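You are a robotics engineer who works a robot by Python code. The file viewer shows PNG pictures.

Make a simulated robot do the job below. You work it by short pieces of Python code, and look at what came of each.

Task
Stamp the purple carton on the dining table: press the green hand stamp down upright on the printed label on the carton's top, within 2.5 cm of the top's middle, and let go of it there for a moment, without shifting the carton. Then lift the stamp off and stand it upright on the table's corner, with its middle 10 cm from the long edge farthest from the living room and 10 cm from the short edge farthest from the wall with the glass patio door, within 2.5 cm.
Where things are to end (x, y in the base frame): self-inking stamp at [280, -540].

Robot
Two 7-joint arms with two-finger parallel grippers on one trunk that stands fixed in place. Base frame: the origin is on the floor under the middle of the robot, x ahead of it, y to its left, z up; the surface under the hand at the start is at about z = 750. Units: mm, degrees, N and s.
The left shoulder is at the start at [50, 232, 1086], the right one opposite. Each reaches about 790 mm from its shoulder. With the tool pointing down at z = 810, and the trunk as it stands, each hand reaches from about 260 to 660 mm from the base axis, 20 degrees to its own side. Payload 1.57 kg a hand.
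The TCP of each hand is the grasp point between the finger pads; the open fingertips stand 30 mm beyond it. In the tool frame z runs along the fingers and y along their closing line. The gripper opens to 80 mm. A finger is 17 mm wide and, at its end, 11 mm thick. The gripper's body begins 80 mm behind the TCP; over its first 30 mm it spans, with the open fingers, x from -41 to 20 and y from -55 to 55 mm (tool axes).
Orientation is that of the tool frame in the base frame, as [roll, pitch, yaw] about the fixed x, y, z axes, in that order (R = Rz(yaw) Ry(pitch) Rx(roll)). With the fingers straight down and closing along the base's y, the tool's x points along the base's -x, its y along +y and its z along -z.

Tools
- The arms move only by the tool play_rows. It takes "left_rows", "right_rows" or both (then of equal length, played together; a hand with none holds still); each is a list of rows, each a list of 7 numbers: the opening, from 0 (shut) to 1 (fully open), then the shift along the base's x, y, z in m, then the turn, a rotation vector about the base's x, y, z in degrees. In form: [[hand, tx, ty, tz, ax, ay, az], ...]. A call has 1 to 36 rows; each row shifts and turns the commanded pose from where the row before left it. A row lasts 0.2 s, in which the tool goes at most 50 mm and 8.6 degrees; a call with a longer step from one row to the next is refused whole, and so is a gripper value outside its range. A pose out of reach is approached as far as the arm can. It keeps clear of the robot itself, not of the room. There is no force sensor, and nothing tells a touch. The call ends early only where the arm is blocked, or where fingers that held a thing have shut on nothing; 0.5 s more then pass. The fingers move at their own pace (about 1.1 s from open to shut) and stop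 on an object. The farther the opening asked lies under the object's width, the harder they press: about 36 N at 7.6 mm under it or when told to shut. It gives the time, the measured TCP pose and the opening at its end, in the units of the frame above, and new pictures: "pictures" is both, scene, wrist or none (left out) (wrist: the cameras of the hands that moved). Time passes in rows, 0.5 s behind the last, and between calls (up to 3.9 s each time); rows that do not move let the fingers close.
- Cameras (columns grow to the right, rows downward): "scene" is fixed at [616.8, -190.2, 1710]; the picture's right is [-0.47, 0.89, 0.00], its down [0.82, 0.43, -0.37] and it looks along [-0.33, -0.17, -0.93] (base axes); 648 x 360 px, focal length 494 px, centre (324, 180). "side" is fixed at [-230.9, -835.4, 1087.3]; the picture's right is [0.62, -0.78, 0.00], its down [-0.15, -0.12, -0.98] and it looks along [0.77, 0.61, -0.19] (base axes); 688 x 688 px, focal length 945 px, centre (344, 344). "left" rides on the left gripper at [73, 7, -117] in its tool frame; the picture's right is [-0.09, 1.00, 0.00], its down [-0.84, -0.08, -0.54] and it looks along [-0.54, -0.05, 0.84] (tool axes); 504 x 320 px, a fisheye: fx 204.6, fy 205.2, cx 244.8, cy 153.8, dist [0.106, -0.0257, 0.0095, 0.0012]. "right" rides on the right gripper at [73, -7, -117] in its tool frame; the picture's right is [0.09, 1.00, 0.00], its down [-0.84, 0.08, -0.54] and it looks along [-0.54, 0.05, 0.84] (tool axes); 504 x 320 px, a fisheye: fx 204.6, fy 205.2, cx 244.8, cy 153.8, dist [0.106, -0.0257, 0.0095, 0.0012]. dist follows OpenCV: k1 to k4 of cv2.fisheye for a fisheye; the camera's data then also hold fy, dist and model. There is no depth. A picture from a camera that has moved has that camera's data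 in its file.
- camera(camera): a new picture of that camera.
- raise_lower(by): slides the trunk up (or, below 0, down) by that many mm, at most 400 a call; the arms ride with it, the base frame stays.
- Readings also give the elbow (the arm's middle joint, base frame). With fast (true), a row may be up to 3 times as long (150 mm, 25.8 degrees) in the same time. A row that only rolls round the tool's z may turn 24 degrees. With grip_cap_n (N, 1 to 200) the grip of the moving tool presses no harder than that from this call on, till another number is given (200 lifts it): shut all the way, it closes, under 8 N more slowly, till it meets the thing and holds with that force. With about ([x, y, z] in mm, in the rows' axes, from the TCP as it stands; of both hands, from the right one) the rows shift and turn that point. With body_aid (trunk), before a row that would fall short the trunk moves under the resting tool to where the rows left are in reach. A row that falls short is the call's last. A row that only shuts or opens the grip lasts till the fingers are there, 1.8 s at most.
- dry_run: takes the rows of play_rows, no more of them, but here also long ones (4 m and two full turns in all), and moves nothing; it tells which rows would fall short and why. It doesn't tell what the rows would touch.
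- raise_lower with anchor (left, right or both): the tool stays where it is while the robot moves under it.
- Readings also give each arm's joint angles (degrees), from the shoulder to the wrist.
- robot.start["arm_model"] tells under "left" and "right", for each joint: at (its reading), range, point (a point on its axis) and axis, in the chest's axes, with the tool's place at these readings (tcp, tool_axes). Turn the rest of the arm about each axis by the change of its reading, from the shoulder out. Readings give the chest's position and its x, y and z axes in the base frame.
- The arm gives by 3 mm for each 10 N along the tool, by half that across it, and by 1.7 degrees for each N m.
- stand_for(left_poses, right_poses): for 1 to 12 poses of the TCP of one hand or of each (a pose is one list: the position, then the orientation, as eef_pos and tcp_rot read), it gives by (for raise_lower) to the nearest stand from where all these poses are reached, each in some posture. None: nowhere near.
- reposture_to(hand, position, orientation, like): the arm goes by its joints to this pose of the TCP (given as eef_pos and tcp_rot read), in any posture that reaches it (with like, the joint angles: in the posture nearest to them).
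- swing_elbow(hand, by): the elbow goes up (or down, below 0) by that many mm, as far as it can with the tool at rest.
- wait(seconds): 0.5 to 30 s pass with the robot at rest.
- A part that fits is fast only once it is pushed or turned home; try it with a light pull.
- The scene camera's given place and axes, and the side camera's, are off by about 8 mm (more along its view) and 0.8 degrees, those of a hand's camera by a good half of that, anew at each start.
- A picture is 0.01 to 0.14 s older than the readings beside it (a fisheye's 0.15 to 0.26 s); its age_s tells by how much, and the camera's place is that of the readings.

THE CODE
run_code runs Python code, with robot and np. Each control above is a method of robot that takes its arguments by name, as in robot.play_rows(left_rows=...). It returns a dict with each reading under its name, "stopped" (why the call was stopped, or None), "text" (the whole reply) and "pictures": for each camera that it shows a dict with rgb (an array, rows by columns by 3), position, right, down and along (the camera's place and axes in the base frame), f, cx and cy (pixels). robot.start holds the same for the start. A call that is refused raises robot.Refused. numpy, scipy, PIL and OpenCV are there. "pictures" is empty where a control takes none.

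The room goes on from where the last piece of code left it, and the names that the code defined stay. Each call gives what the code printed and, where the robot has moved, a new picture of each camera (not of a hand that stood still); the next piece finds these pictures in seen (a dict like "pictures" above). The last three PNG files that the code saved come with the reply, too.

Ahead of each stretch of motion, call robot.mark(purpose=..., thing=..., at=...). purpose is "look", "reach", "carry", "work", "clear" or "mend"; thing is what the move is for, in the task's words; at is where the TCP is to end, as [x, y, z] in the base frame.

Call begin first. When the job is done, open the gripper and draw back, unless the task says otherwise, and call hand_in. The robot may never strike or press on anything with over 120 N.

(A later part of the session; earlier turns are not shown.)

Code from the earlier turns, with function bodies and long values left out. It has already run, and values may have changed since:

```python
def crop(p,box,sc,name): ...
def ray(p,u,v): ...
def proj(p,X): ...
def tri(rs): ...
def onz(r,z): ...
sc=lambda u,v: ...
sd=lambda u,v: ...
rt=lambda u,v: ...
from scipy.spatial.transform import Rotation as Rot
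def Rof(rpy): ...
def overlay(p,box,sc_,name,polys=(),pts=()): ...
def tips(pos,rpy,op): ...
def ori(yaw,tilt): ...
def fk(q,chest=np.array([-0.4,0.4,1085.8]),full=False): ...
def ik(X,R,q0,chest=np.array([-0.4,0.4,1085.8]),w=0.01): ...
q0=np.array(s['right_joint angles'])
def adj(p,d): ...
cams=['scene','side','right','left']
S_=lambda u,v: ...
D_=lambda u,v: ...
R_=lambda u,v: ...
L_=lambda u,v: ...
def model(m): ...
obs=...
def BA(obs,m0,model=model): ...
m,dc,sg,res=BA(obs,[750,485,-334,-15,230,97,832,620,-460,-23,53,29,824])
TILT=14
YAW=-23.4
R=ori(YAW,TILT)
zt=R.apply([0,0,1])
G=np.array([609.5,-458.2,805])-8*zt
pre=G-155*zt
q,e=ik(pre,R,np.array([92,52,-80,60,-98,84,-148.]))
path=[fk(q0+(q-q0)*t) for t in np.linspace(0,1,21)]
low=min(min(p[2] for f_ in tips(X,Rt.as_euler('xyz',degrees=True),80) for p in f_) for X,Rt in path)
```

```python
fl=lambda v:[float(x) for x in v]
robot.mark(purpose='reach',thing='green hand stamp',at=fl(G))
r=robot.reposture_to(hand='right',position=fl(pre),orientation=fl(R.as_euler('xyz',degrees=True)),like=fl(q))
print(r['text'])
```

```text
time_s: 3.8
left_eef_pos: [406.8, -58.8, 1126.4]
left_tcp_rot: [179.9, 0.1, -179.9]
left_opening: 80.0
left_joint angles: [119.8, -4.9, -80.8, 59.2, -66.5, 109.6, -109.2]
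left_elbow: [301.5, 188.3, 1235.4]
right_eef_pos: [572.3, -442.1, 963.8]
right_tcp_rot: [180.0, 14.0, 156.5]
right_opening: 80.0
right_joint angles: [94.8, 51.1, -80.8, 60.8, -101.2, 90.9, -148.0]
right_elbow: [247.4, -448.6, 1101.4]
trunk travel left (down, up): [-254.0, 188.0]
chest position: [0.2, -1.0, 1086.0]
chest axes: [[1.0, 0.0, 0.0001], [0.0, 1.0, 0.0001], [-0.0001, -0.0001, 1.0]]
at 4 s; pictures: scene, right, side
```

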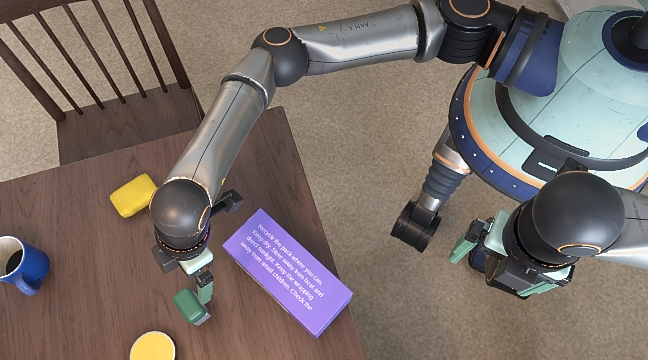

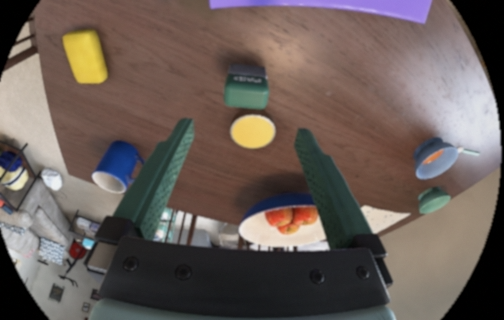

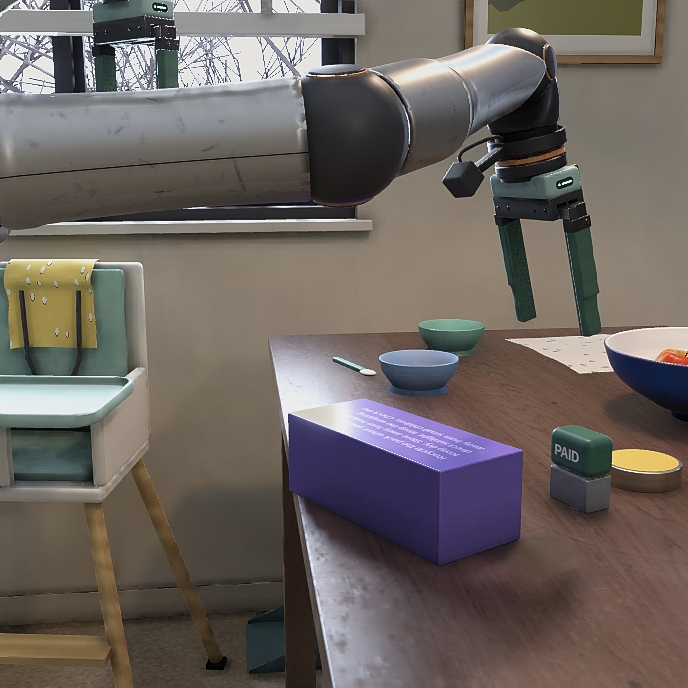

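```python
P1=dict(seen); r1=r
M=model(m)
box=[[M['s'+n] for n in 'ABCD'],[M['s'+n+'b'] for n in 'ABCD']]
T=tips(r['right_eef_pos'],r['right_tcp_rot'],80)
overlay(adj(P1['right'],dc[2]),(195,0,305,120),9,'a.png',box,[M['B'],M['C'],M['stop']])
overlay(adj(P1['side'],dc[1]),(495,280,635,520),5,'b.png',box+T)
overlay(adj(P1['scene'],dc[0]),(145,230,245,335),10,'c.png',box+T)
print(proj(adj(P1['right'],dc[2]),M['C']))
```

```text
[424.86246119  19.51580778]
at 4 s; pictures: a.png, b.png, c.png
```

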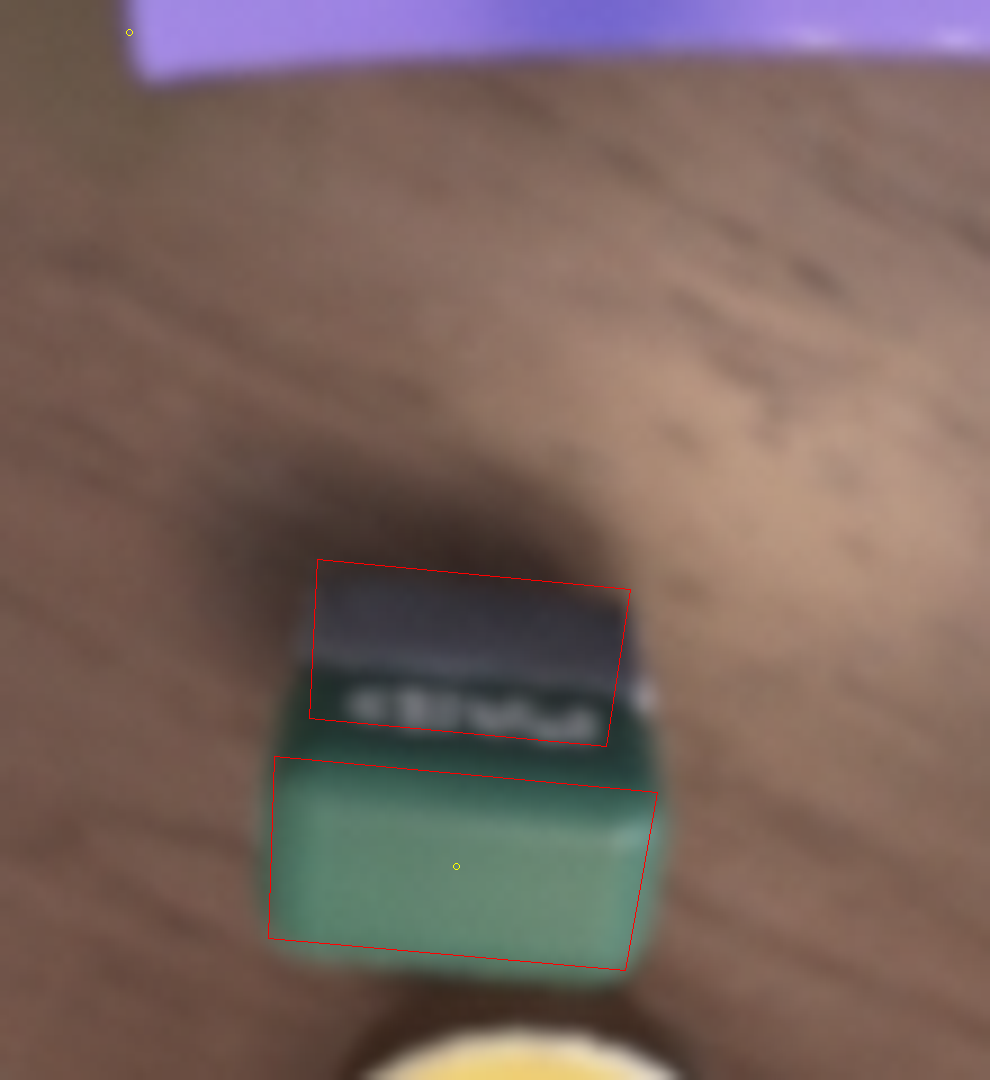

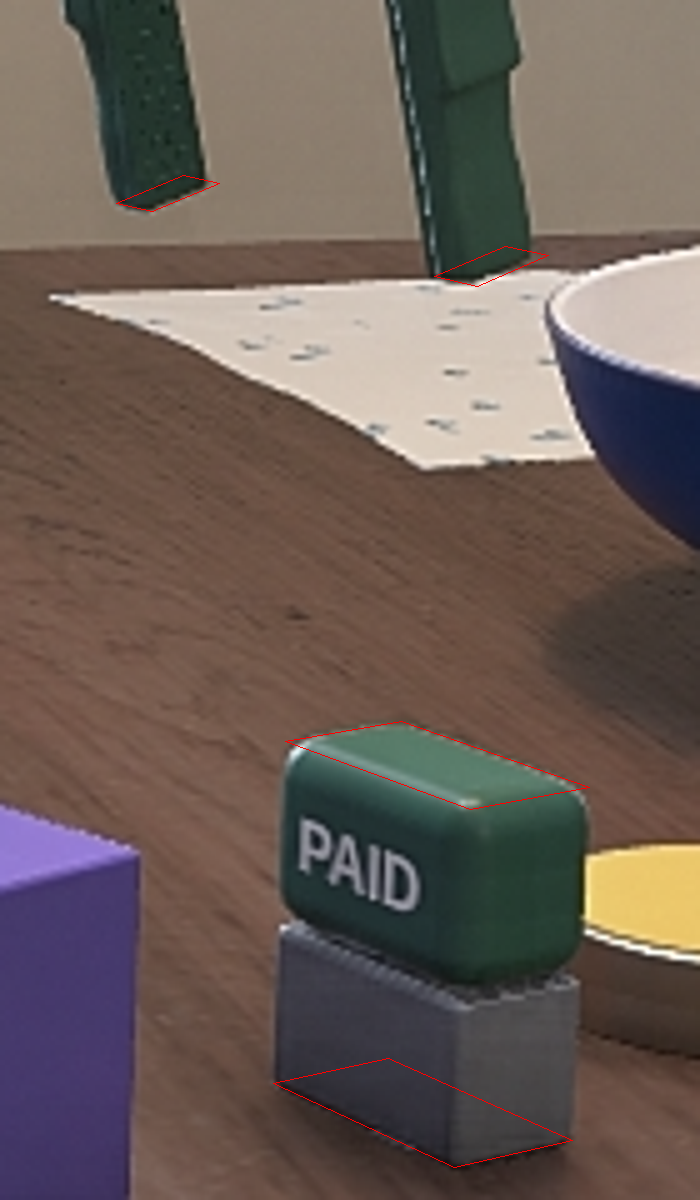

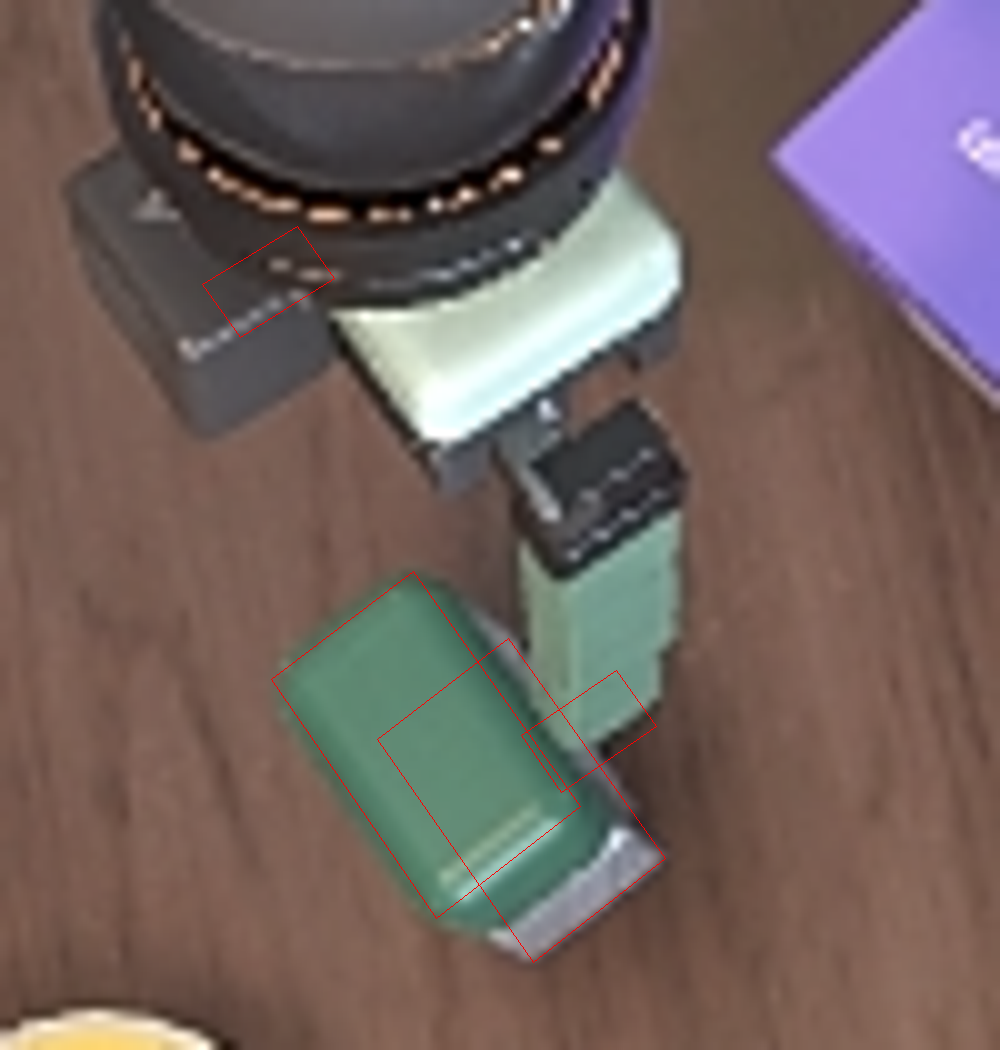

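```python
R1=Rof(r['right_tcp_rot']);p1=np.array(r['right_eef_pos'])
Q=lambda u,v:(195+u/9-.5,v/9-.5)
obs2=obs+[('right',P1['right'],'B',Q(138,87),1),('right',P1['right'],'C',(426,23),1.5),('right',P1['right'],'stop',Q(460,880),.7),('right',P1['right'],'sAb',Q(318,575),1),('right',P1['right'],'sDb',Q(632,606),1),
('side',P1['side'],p1+R1.apply([0,45,30]),(495+161/5,280+195/5),1),('side',P1['side'],p1+R1.apply([0,-45,30]),(495+480/5,280+268/5),1)]
m2,dc2,sg,res=BA(obs2,m)
print(m2.round(1));print(sg.round(1));print(dc2.round(2));print(res[:2*len(obs2)].round(1))
def rows_path(p0,R0,wps):
    """wps: list of (pos,R,opening) one per row"""
    rows=[];p=np.array(p0,float);Rr=R0
    for X,Rn,o in wps:
        rows.append(fl([o,*((np.array(X)-p)/1000),*(Rn*Rr.inv()).as_rotvec(degrees=True)]));p=np.array(X,float);Rr=Rn
    return rows
G=np.array([m2[7],m2[8],m2[12]-19])-9*zt
print(G)
fr=[.1,.28,.5,.7,.85,.95,1]
rows=rows_path(p1,R,[(p1+(G-p1)*t,R,1) for t in fr])
print(robot.dry_run(right_rows=rows)['text'])
```

```text
[ 752.5  478.8 -331.6  -15.4  232.6   97.6  835.8  612.8 -459.   -23.5   53.4   30.1  824.3]
[1.  0.9 0.7 0.2 0.8 0.5 0.8 1.1 0.7 1.  1.  0.8 1.2]
[[ 4.83 -2.72 -8.51  0.28  0.19  0.49]
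 [-1.17 -2.71 -1.44 -0.07 -0.25  0.3 ]
 [-0.57 -2.11  2.05 -0.53 -0.16 -0.23]
 [ 1.76  0.72  2.11 -0.11  0.12  0.22]]
[-0.2  0.2  0.3  0.1 -0.3  0.4  0.6 -0.7  0.3  0.1  0.5  0.3 -0.1  0.1 -0.5 -0.8 -0.2  0.5  0.8 -1.   0.   0.3 -0.1  1.1  0.   0.7 -0.3 -0.2  0.7  0.4 -0.
 -0.  -0.1 -0.2  0.3  0.4 -0.1  0.3  0.8 -0.3 -2.   0.1  0.1  0.9 -0.2  0.4 -0.7 -0.2 -0.5 -0.1 -0.5  0.1 -0.1  0.1 -0.1  0.1  0.7 -0.3  0.8  0.2  0.1 -0.1
 -0.2 -0.4 -0.5 -0.1  0.5  0.3  0.3  0.2  1.1 -0.1 -0.4 -0.5  0.6  0.5 -1.2 -0.   0.  -2.2 -1.4 -0.3 -0.1  0.5  0.4 -0.   0.1 -0.   0.1 -0.  -0.1 -0.3]
[ 610.79778547 -458.13568194  813.9899483 ]
every row is in reach
at 4 s; pictures: scene, side
```

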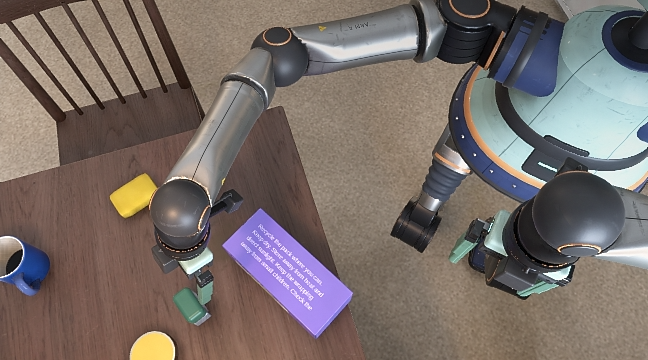

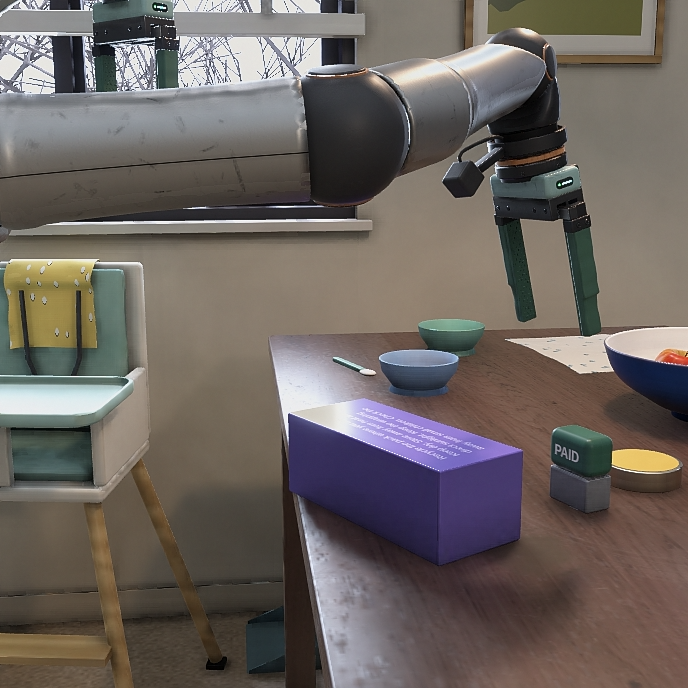

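```python
robot.mark(purpose='reach',thing='green hand stamp',at=fl(G))
r=robot.play_rows(right_rows=rows)
print(r['text'])
```

```text
time_s: 5.6
left_eef_pos: [406.9, -58.6, 1126.3]
left_tcp_rot: [179.9, 0.1, -179.9]
left_opening: 80.0
left_joint angles: [119.8, -4.9, -80.8, 59.2, -66.5, 109.6, -109.2]
left_elbow: [301.5, 188.3, 1235.4]
right_eef_pos: [611.6, -459.3, 811.9]
right_tcp_rot: [179.9, 13.9, 156.5]
right_opening: 80.0
right_joint angles: [79.5, 41.0, -82.1, 39.7, -101.2, 71.7, -157.1]
right_elbow: [284.1, -410.8, 1048.6]
right joints allow a turn about the tool's z of: [330.0, -10.0]
trunk travel left (down, up): [-254.0, 188.0]
chest position: [0.2, -0.9, 1086.0]
chest axes: [[1.0, 0.0, 0.0], [0.0, 1.0, 0.0], [0.0, 0.0, 1.0]]
at 6 s; pictures: scene, right, side
```

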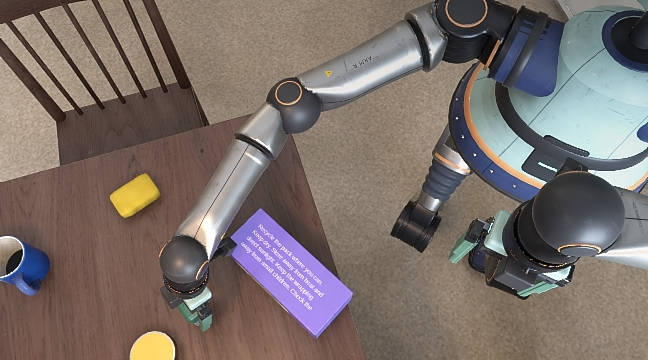

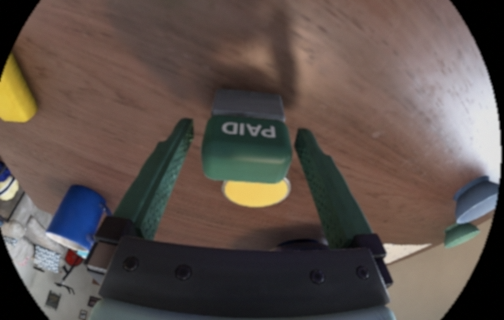

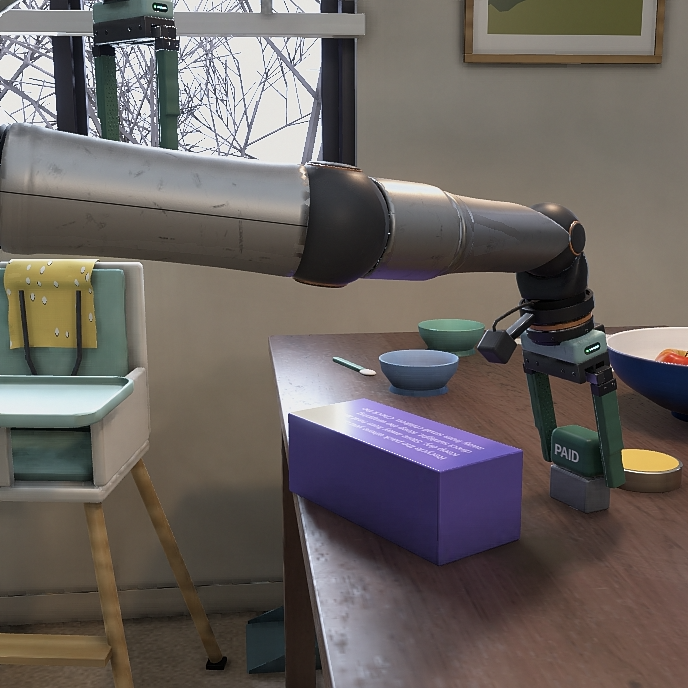

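```python
P2=dict(seen); r2=r
M=model(m2)
box=[[M['s'+n] for n in 'ABCD'],[M['s'+n+'b'] for n in 'ABCD']]
T=tips(r['right_eef_pos'],r['right_tcp_rot'],80)
overlay(adj(P2['right'],dc2[2]),(165,70,325,215),6,'a.png',box+T,[M['stop']])
overlay(adj(P2['side'],dc2[1]),(520,390,640,520),7,'b.png',box+T)
```

```text
at 6 s; pictures: a.png, b.png
```

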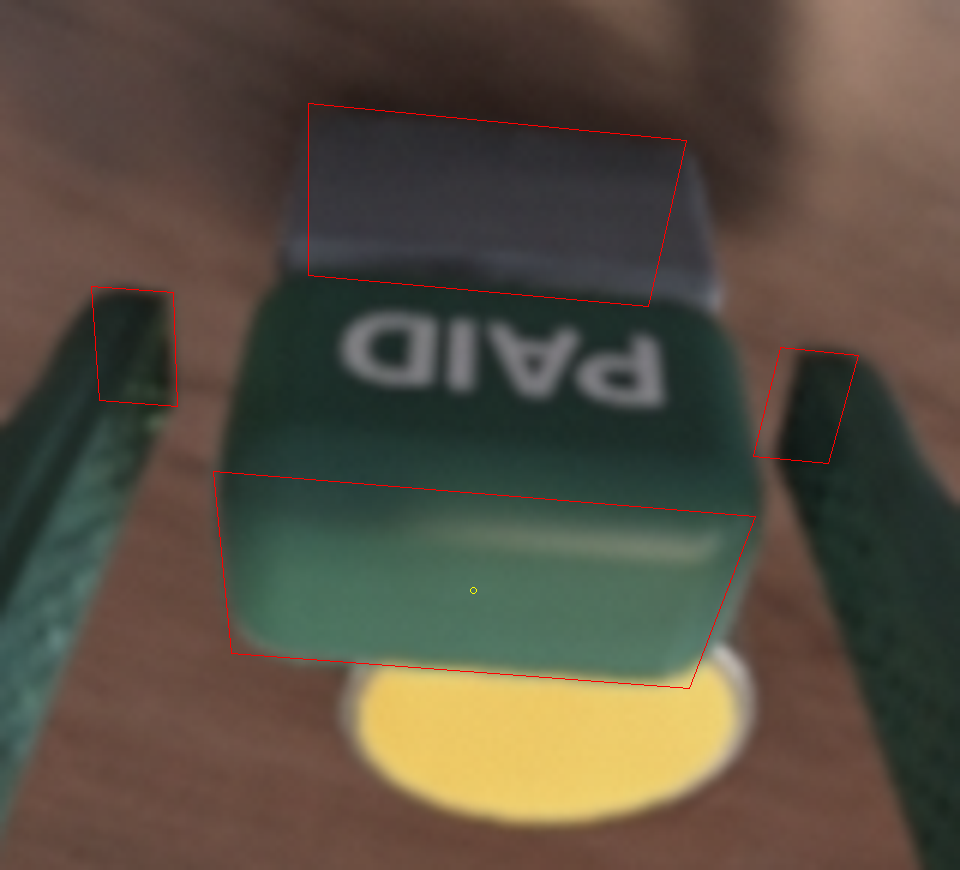

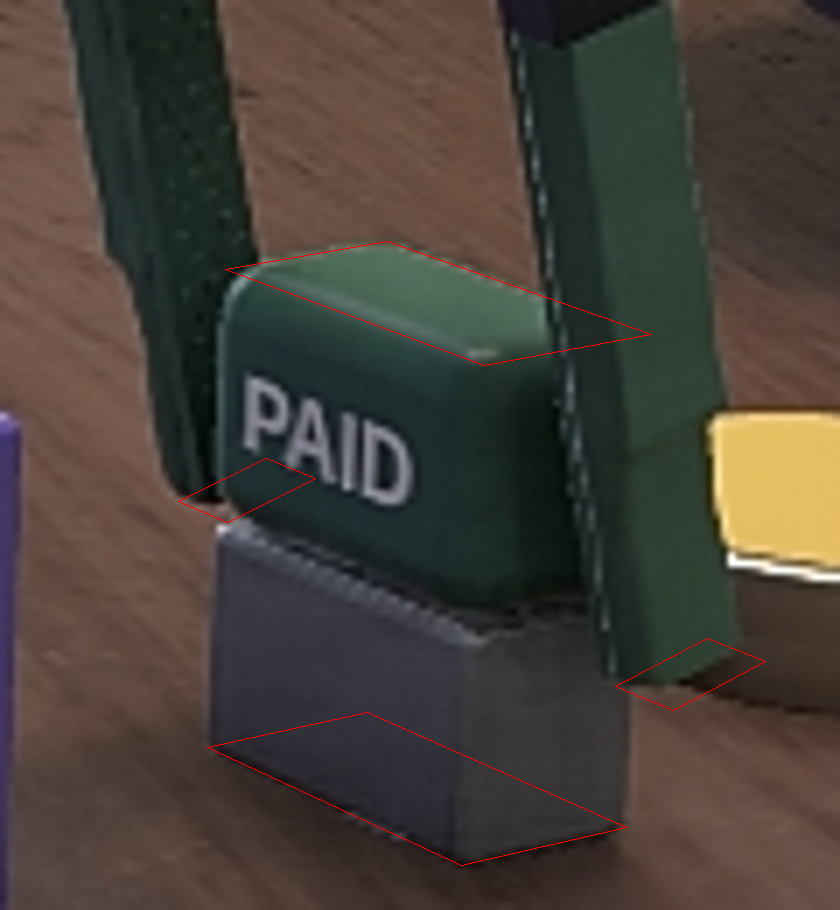

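```python
r=robot.play_rows(right_rows=[[0,0,0,0,0,0,0]])
print(r['text']); r3=r
```

```text
time_s: 6.8
left_eef_pos: [406.9, -58.7, 1126.3]
left_tcp_rot: [179.9, 0.1, -179.9]
left_opening: 80.0
left_joint angles: [119.8, -4.9, -80.8, 59.2, -66.5, 109.6, -109.2]
left_elbow: [301.5, 188.3, 1235.4]
right_eef_pos: [611.4, -459.0, 811.9]
right_tcp_rot: [179.9, 13.9, 156.5]
right_opening: 59.2
right_joint angles: [79.5, 41.2, -82.1, 40.0, -101.2, 71.7, -157.0]
right_elbow: [279.3, -410.4, 1046.7]
right joints allow a turn about the tool's z of: [330.0, -10.0]
trunk travel left (down, up): [-254.0, 188.0]
chest position: [0.2, -0.9, 1086.0]
chest axes: [[1.0, 0.0, 0.0], [0.0, 1.0, 0.0], [0.0, 0.0, 1.0]]
at 7 s; pictures: scene, right, side
```

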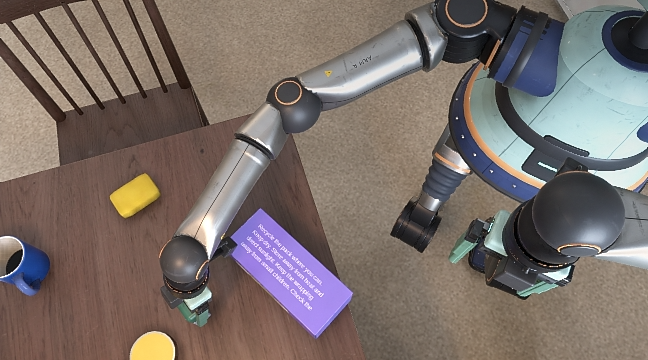

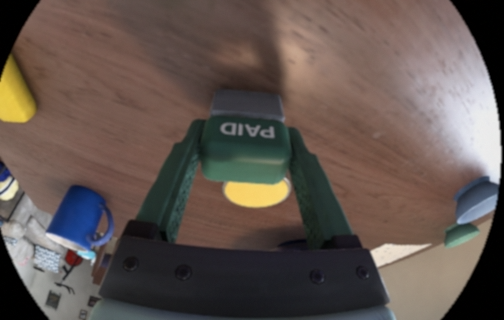

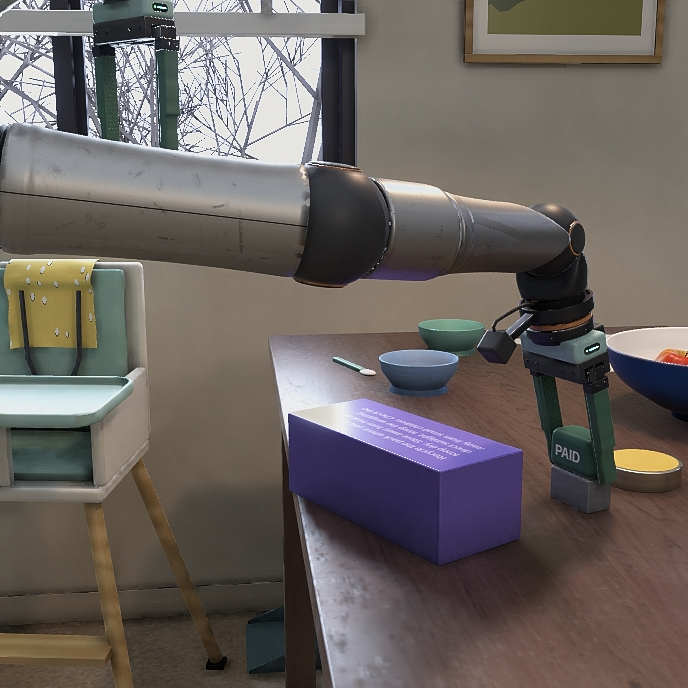

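```python
P3=dict(seen)
pg=np.array(r['right_eef_pos'])
off=pg-np.array([m2[7],m2[8],m2[0]])
Cc=np.array([m2[1],m2[2],m2[6]])+Rot.from_euler('z',8,degrees=True).apply(off)
print(off,Cc)
prof=[(0,10),(0.02,35),(0.08,66),(0.2,94),(0.36,111),(0.55,117),(0.73,117),(0.88,113),(0.97,106),(1,98)]
wps=[(np.r_[pg[:2]+(Cc-pg)[:2]*t,pg[2]+h],ori(YAW+8*t,TILT),0) for t,h in prof]
rows=rows_path(pg,R,wps)
d=robot.dry_run(right_rows=rows)['text'];print(d)
assert 'every row' in d
robot.mark(purpose='carry',thing='green hand stamp',at=fl(Cc))
r=robot.play_rows(right_rows=rows)
print(r['text'])
```

```text
[-1.39600992  0.00039087 59.42791621] [ 477.40416287 -331.75030645  895.22847492]
every row is in reach
time_s: 8.4
left_eef_pos: [406.7, -58.6, 1126.4]
left_tcp_rot: [179.9, 0.1, -179.9]
left_opening: 80.0
left_joint angles: [119.7, -4.9, -80.8, 59.2, -66.5, 109.6, -109.2]
left_elbow: [301.5, 188.3, 1235.4]
right_eef_pos: [530.7, -383.7, 932.5]
right_tcp_rot: [-180.0, 14.6, 161.4]
right_opening: 5.0
right_joint angles: [89.8, 58.7, -80.2, 85.0, -101.1, 89.2, -135.9]
right_elbow: [221.7, -473.5, 1087.3]
right joints allow a turn about the tool's z of: [310.0, -30.0]
trunk travel left (down, up): [-254.0, 189.0]
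chest position: [0.1, -0.9, 1086.0]
chest axes: [[1.0, 0.0, 0.0002], [0.0, 1.0, -0.0001], [-0.0002, 0.0001, 1.0]]
stopped in row 7 (right hand): the held thing left the tool; the commanded pose is now the measured one
at 8 s; pictures: scene, right, side
```

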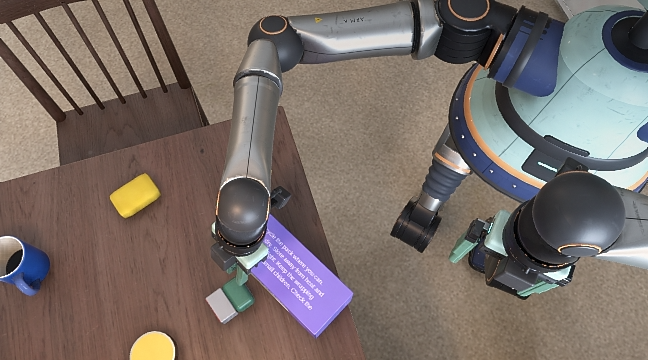

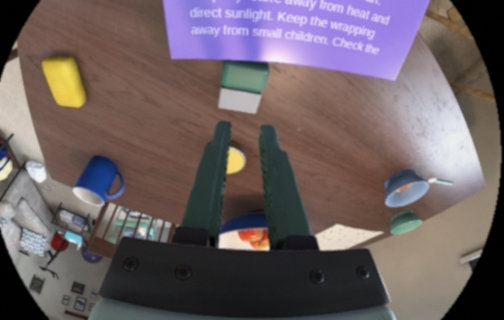

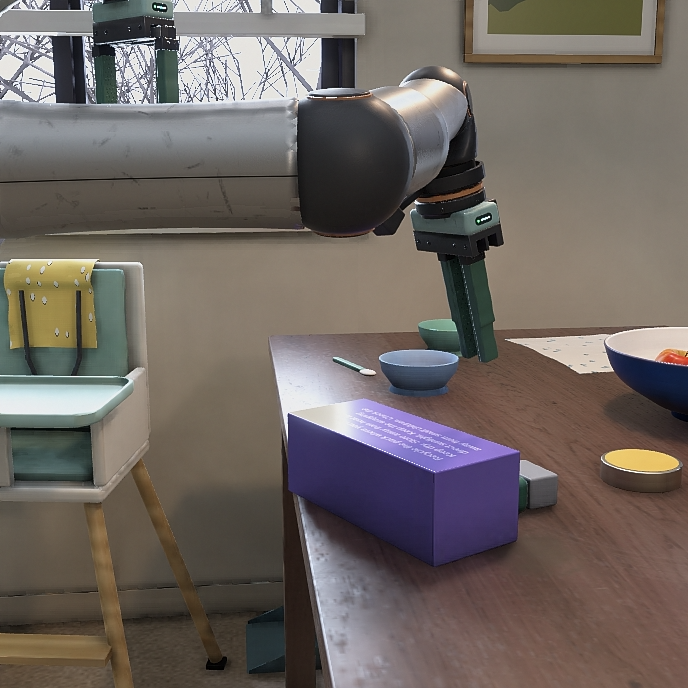

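```python
r4=r
P4={}
for c in ('scene','side','right','left'):
    o=robot.camera(camera=c);P4[c]=o['pictures'][c]
print(o['text'])
M=model(m2)
cb=[[M[n] for n in 'ABCD'],[M[n+'b'] for n in 'ABCD']]
overlay(adj(P4['scene'],dc2[0]),(185,195,365,345),6,'a.png',cb[:1])
overlay(adj(P4['side'],dc2[1]),(275,380,575,580),4,'b.png',cb)
overlay(adj(P4['right'],dc2[2]),(150,0,420,160),5,'c.png',(),cb[0])
```

```text
taken
at 8 s; pictures: a.png, b.png, c.png
```

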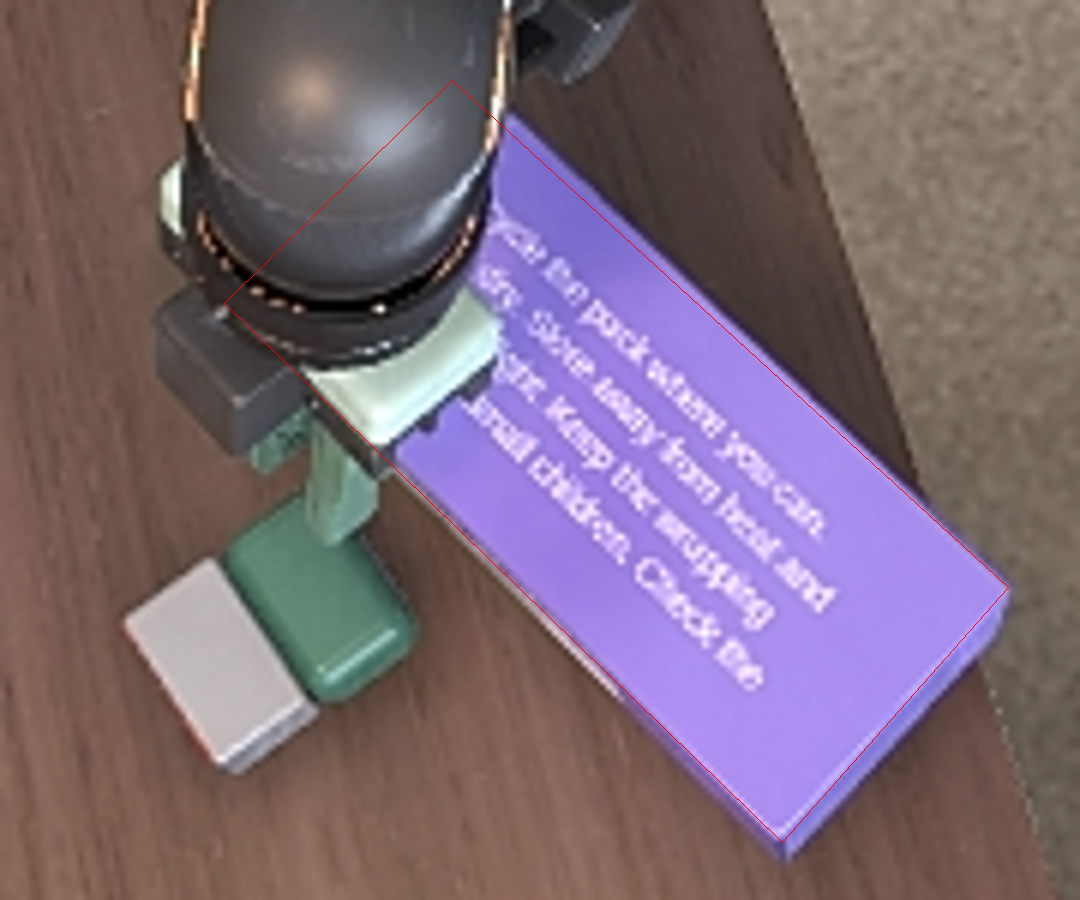

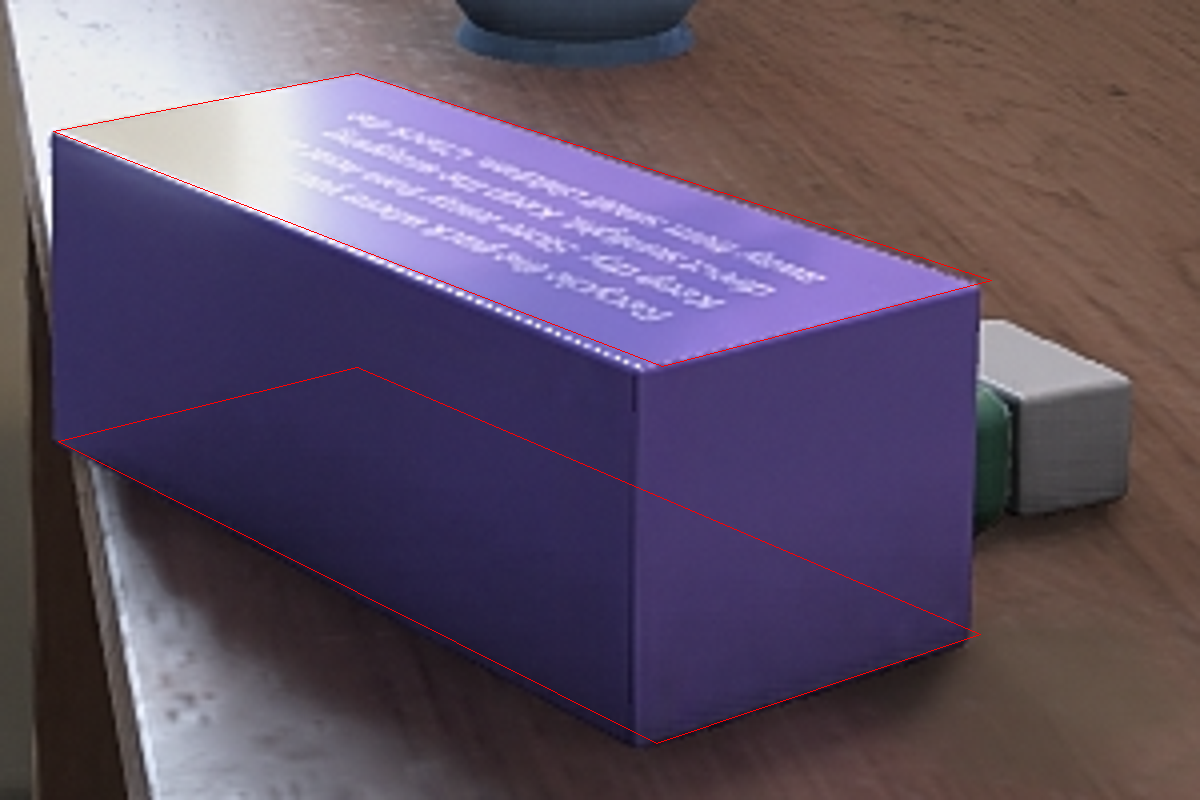

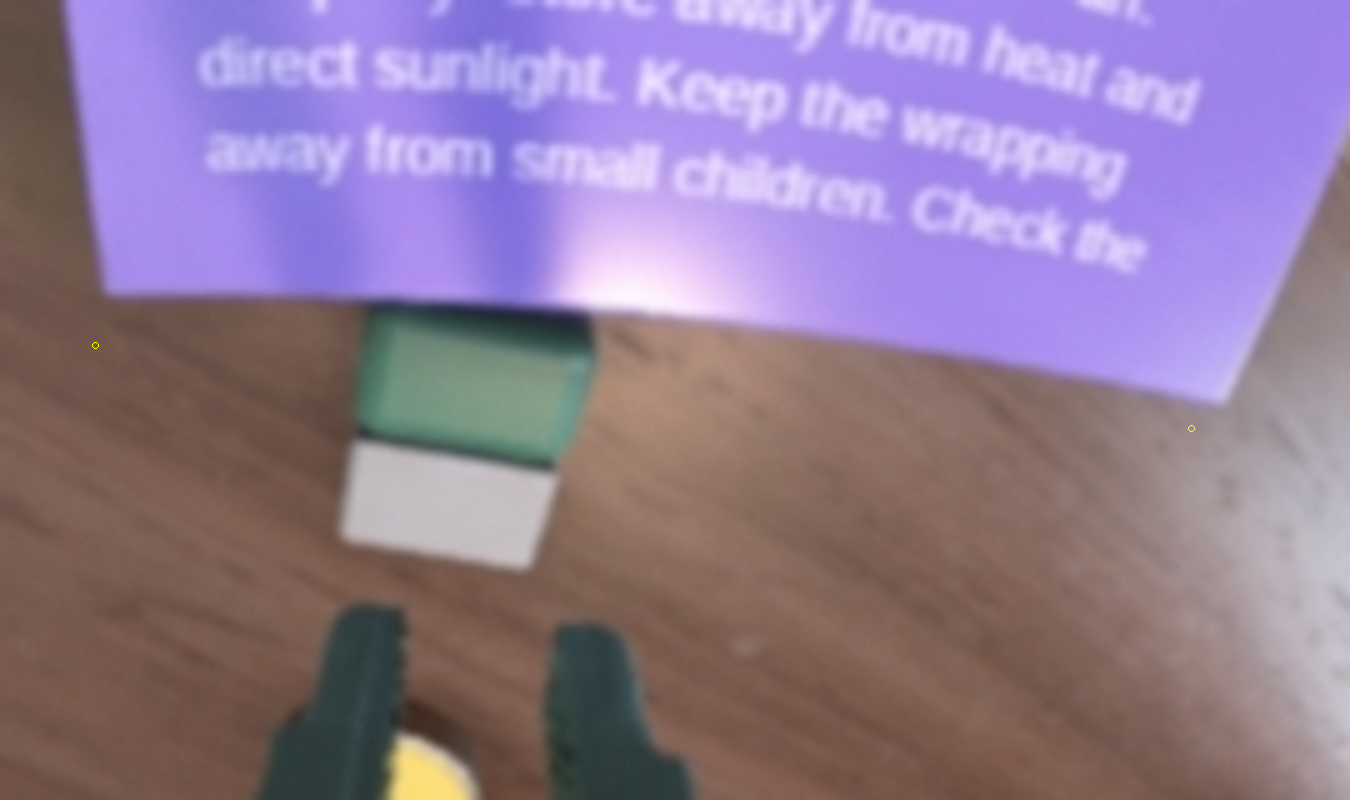

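```python
crop(P3['right'],(165,70,325,215),6,'a.png')
crop(P3['side'],(520,390,640,520),7,'b.png')
crop(P4['left'],(40,60,220,220),6,'c.png')
print(P3['right']['age_s'],P3['side']['age_s'])
```

```text
0.189 0.102
at 8 s; pictures: a.png, b.png, c.png
```

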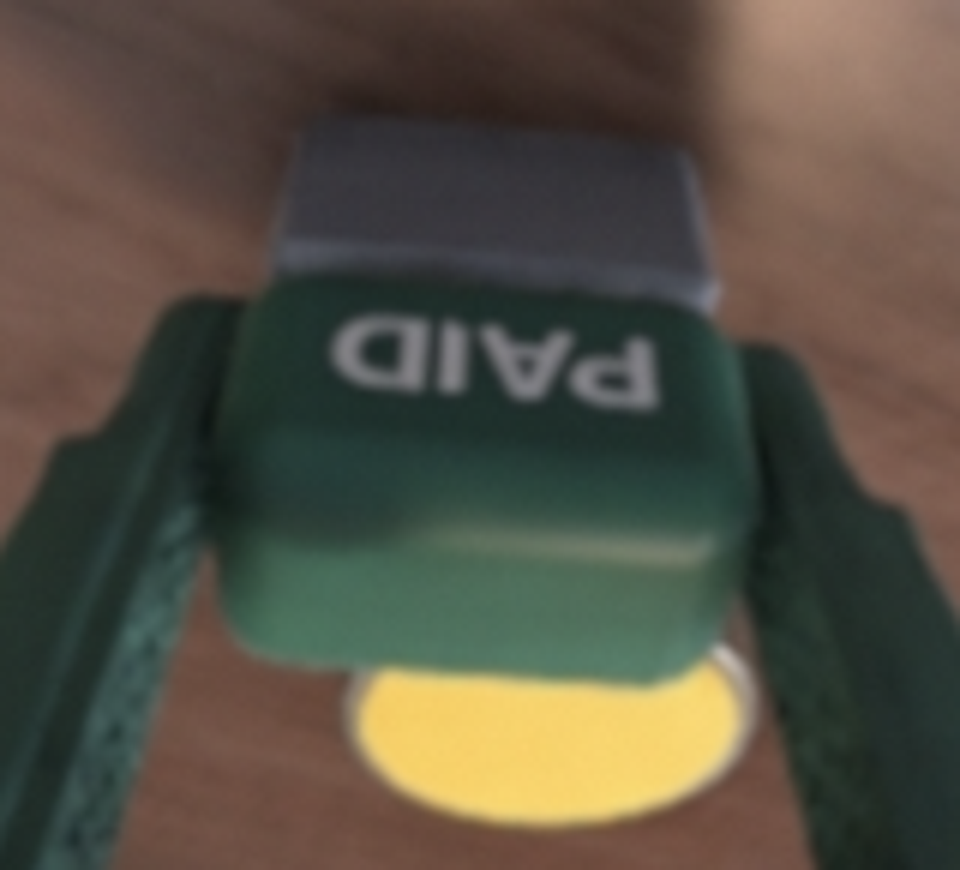

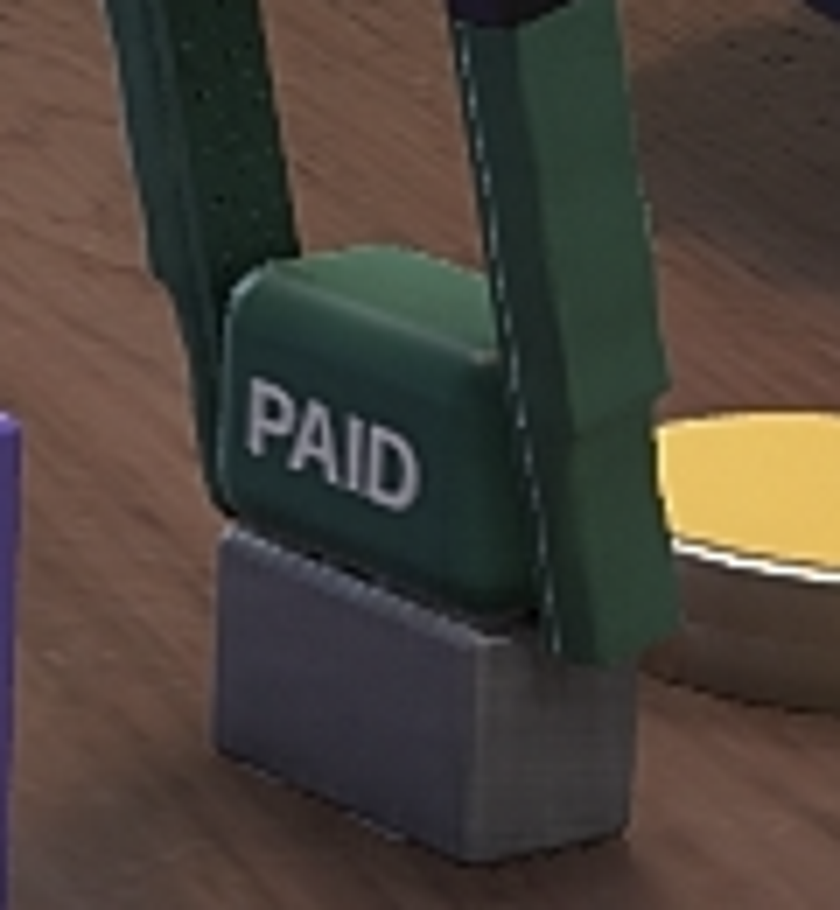

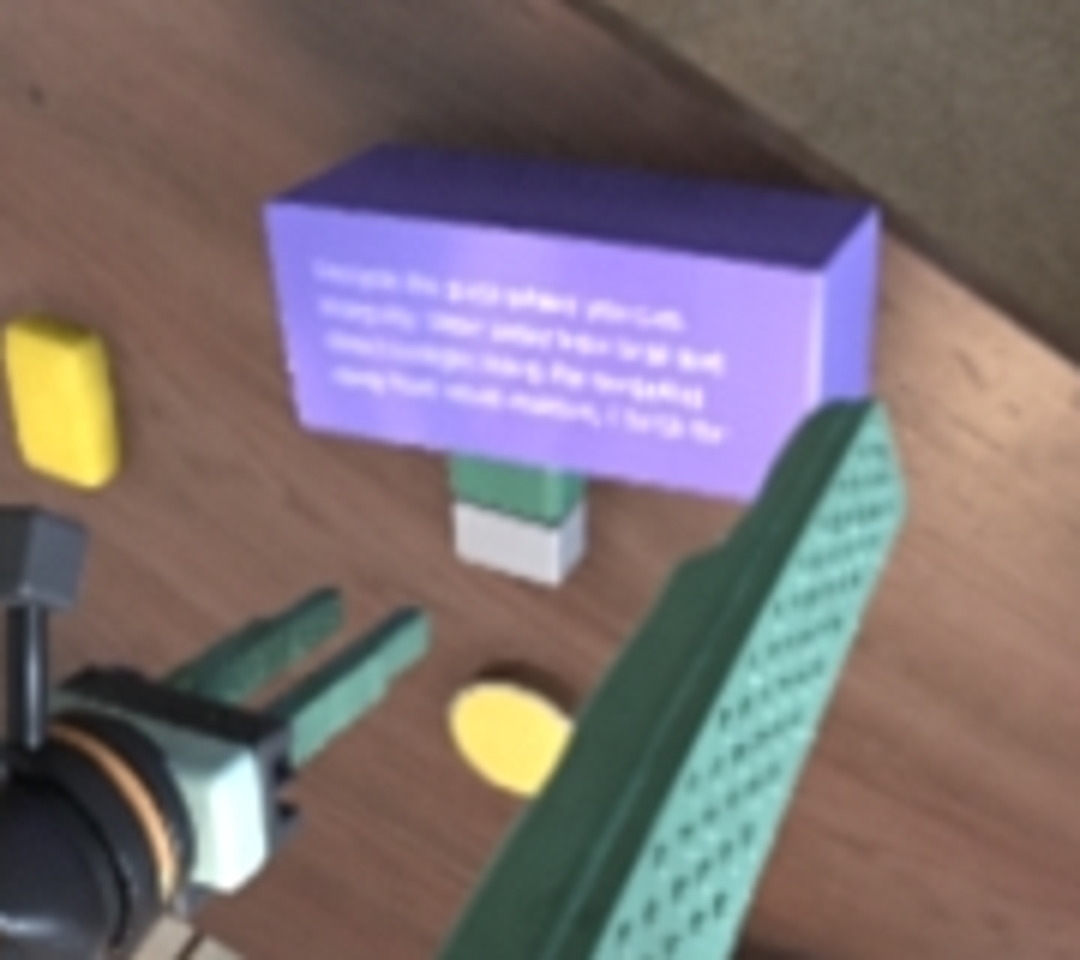

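```python
r=robot.wait(seconds=0.5);print(r['text']);r5=r
P5={c:robot.camera(camera=c)['pictures'][c] for c in cams}
crop(P5['scene'],(195,265,270,335),14,'a.png')
crop(P5['side'],(490,435,575,525),11,'b.png')
crop(P5['right'],(160,30,300,150),8,'c.png')
```

```text
time_s: 8.9
left_eef_pos: [406.9, -58.7, 1126.3]
left_tcp_rot: [179.9, 0.1, -179.9]
left_opening: 80.0
left_joint angles: [119.8, -4.9, -80.8, 59.2, -66.5, 109.6, -109.2]
left_elbow: [301.5, 188.3, 1235.4]
right_eef_pos: [531.0, -383.6, 932.1]
right_tcp_rot: [-180.0, 14.5, 161.4]
right_opening: 0.2
right_joint angles: [89.8, 58.6, -80.2, 84.9, -101.0, 89.3, -136.0]
right_elbow: [221.7, -473.5, 1087.3]
trunk travel left (down, up): [-254.0, 189.0]
chest position: [0.2, -0.9, 1086.0]
chest axes: [[1.0, 0.0, 0.0], [0.0, 1.0, 0.0], [0.0, 0.0, 1.0]]
at 9 s; pictures: scene, right, side, a.png, b.png, c.png
```

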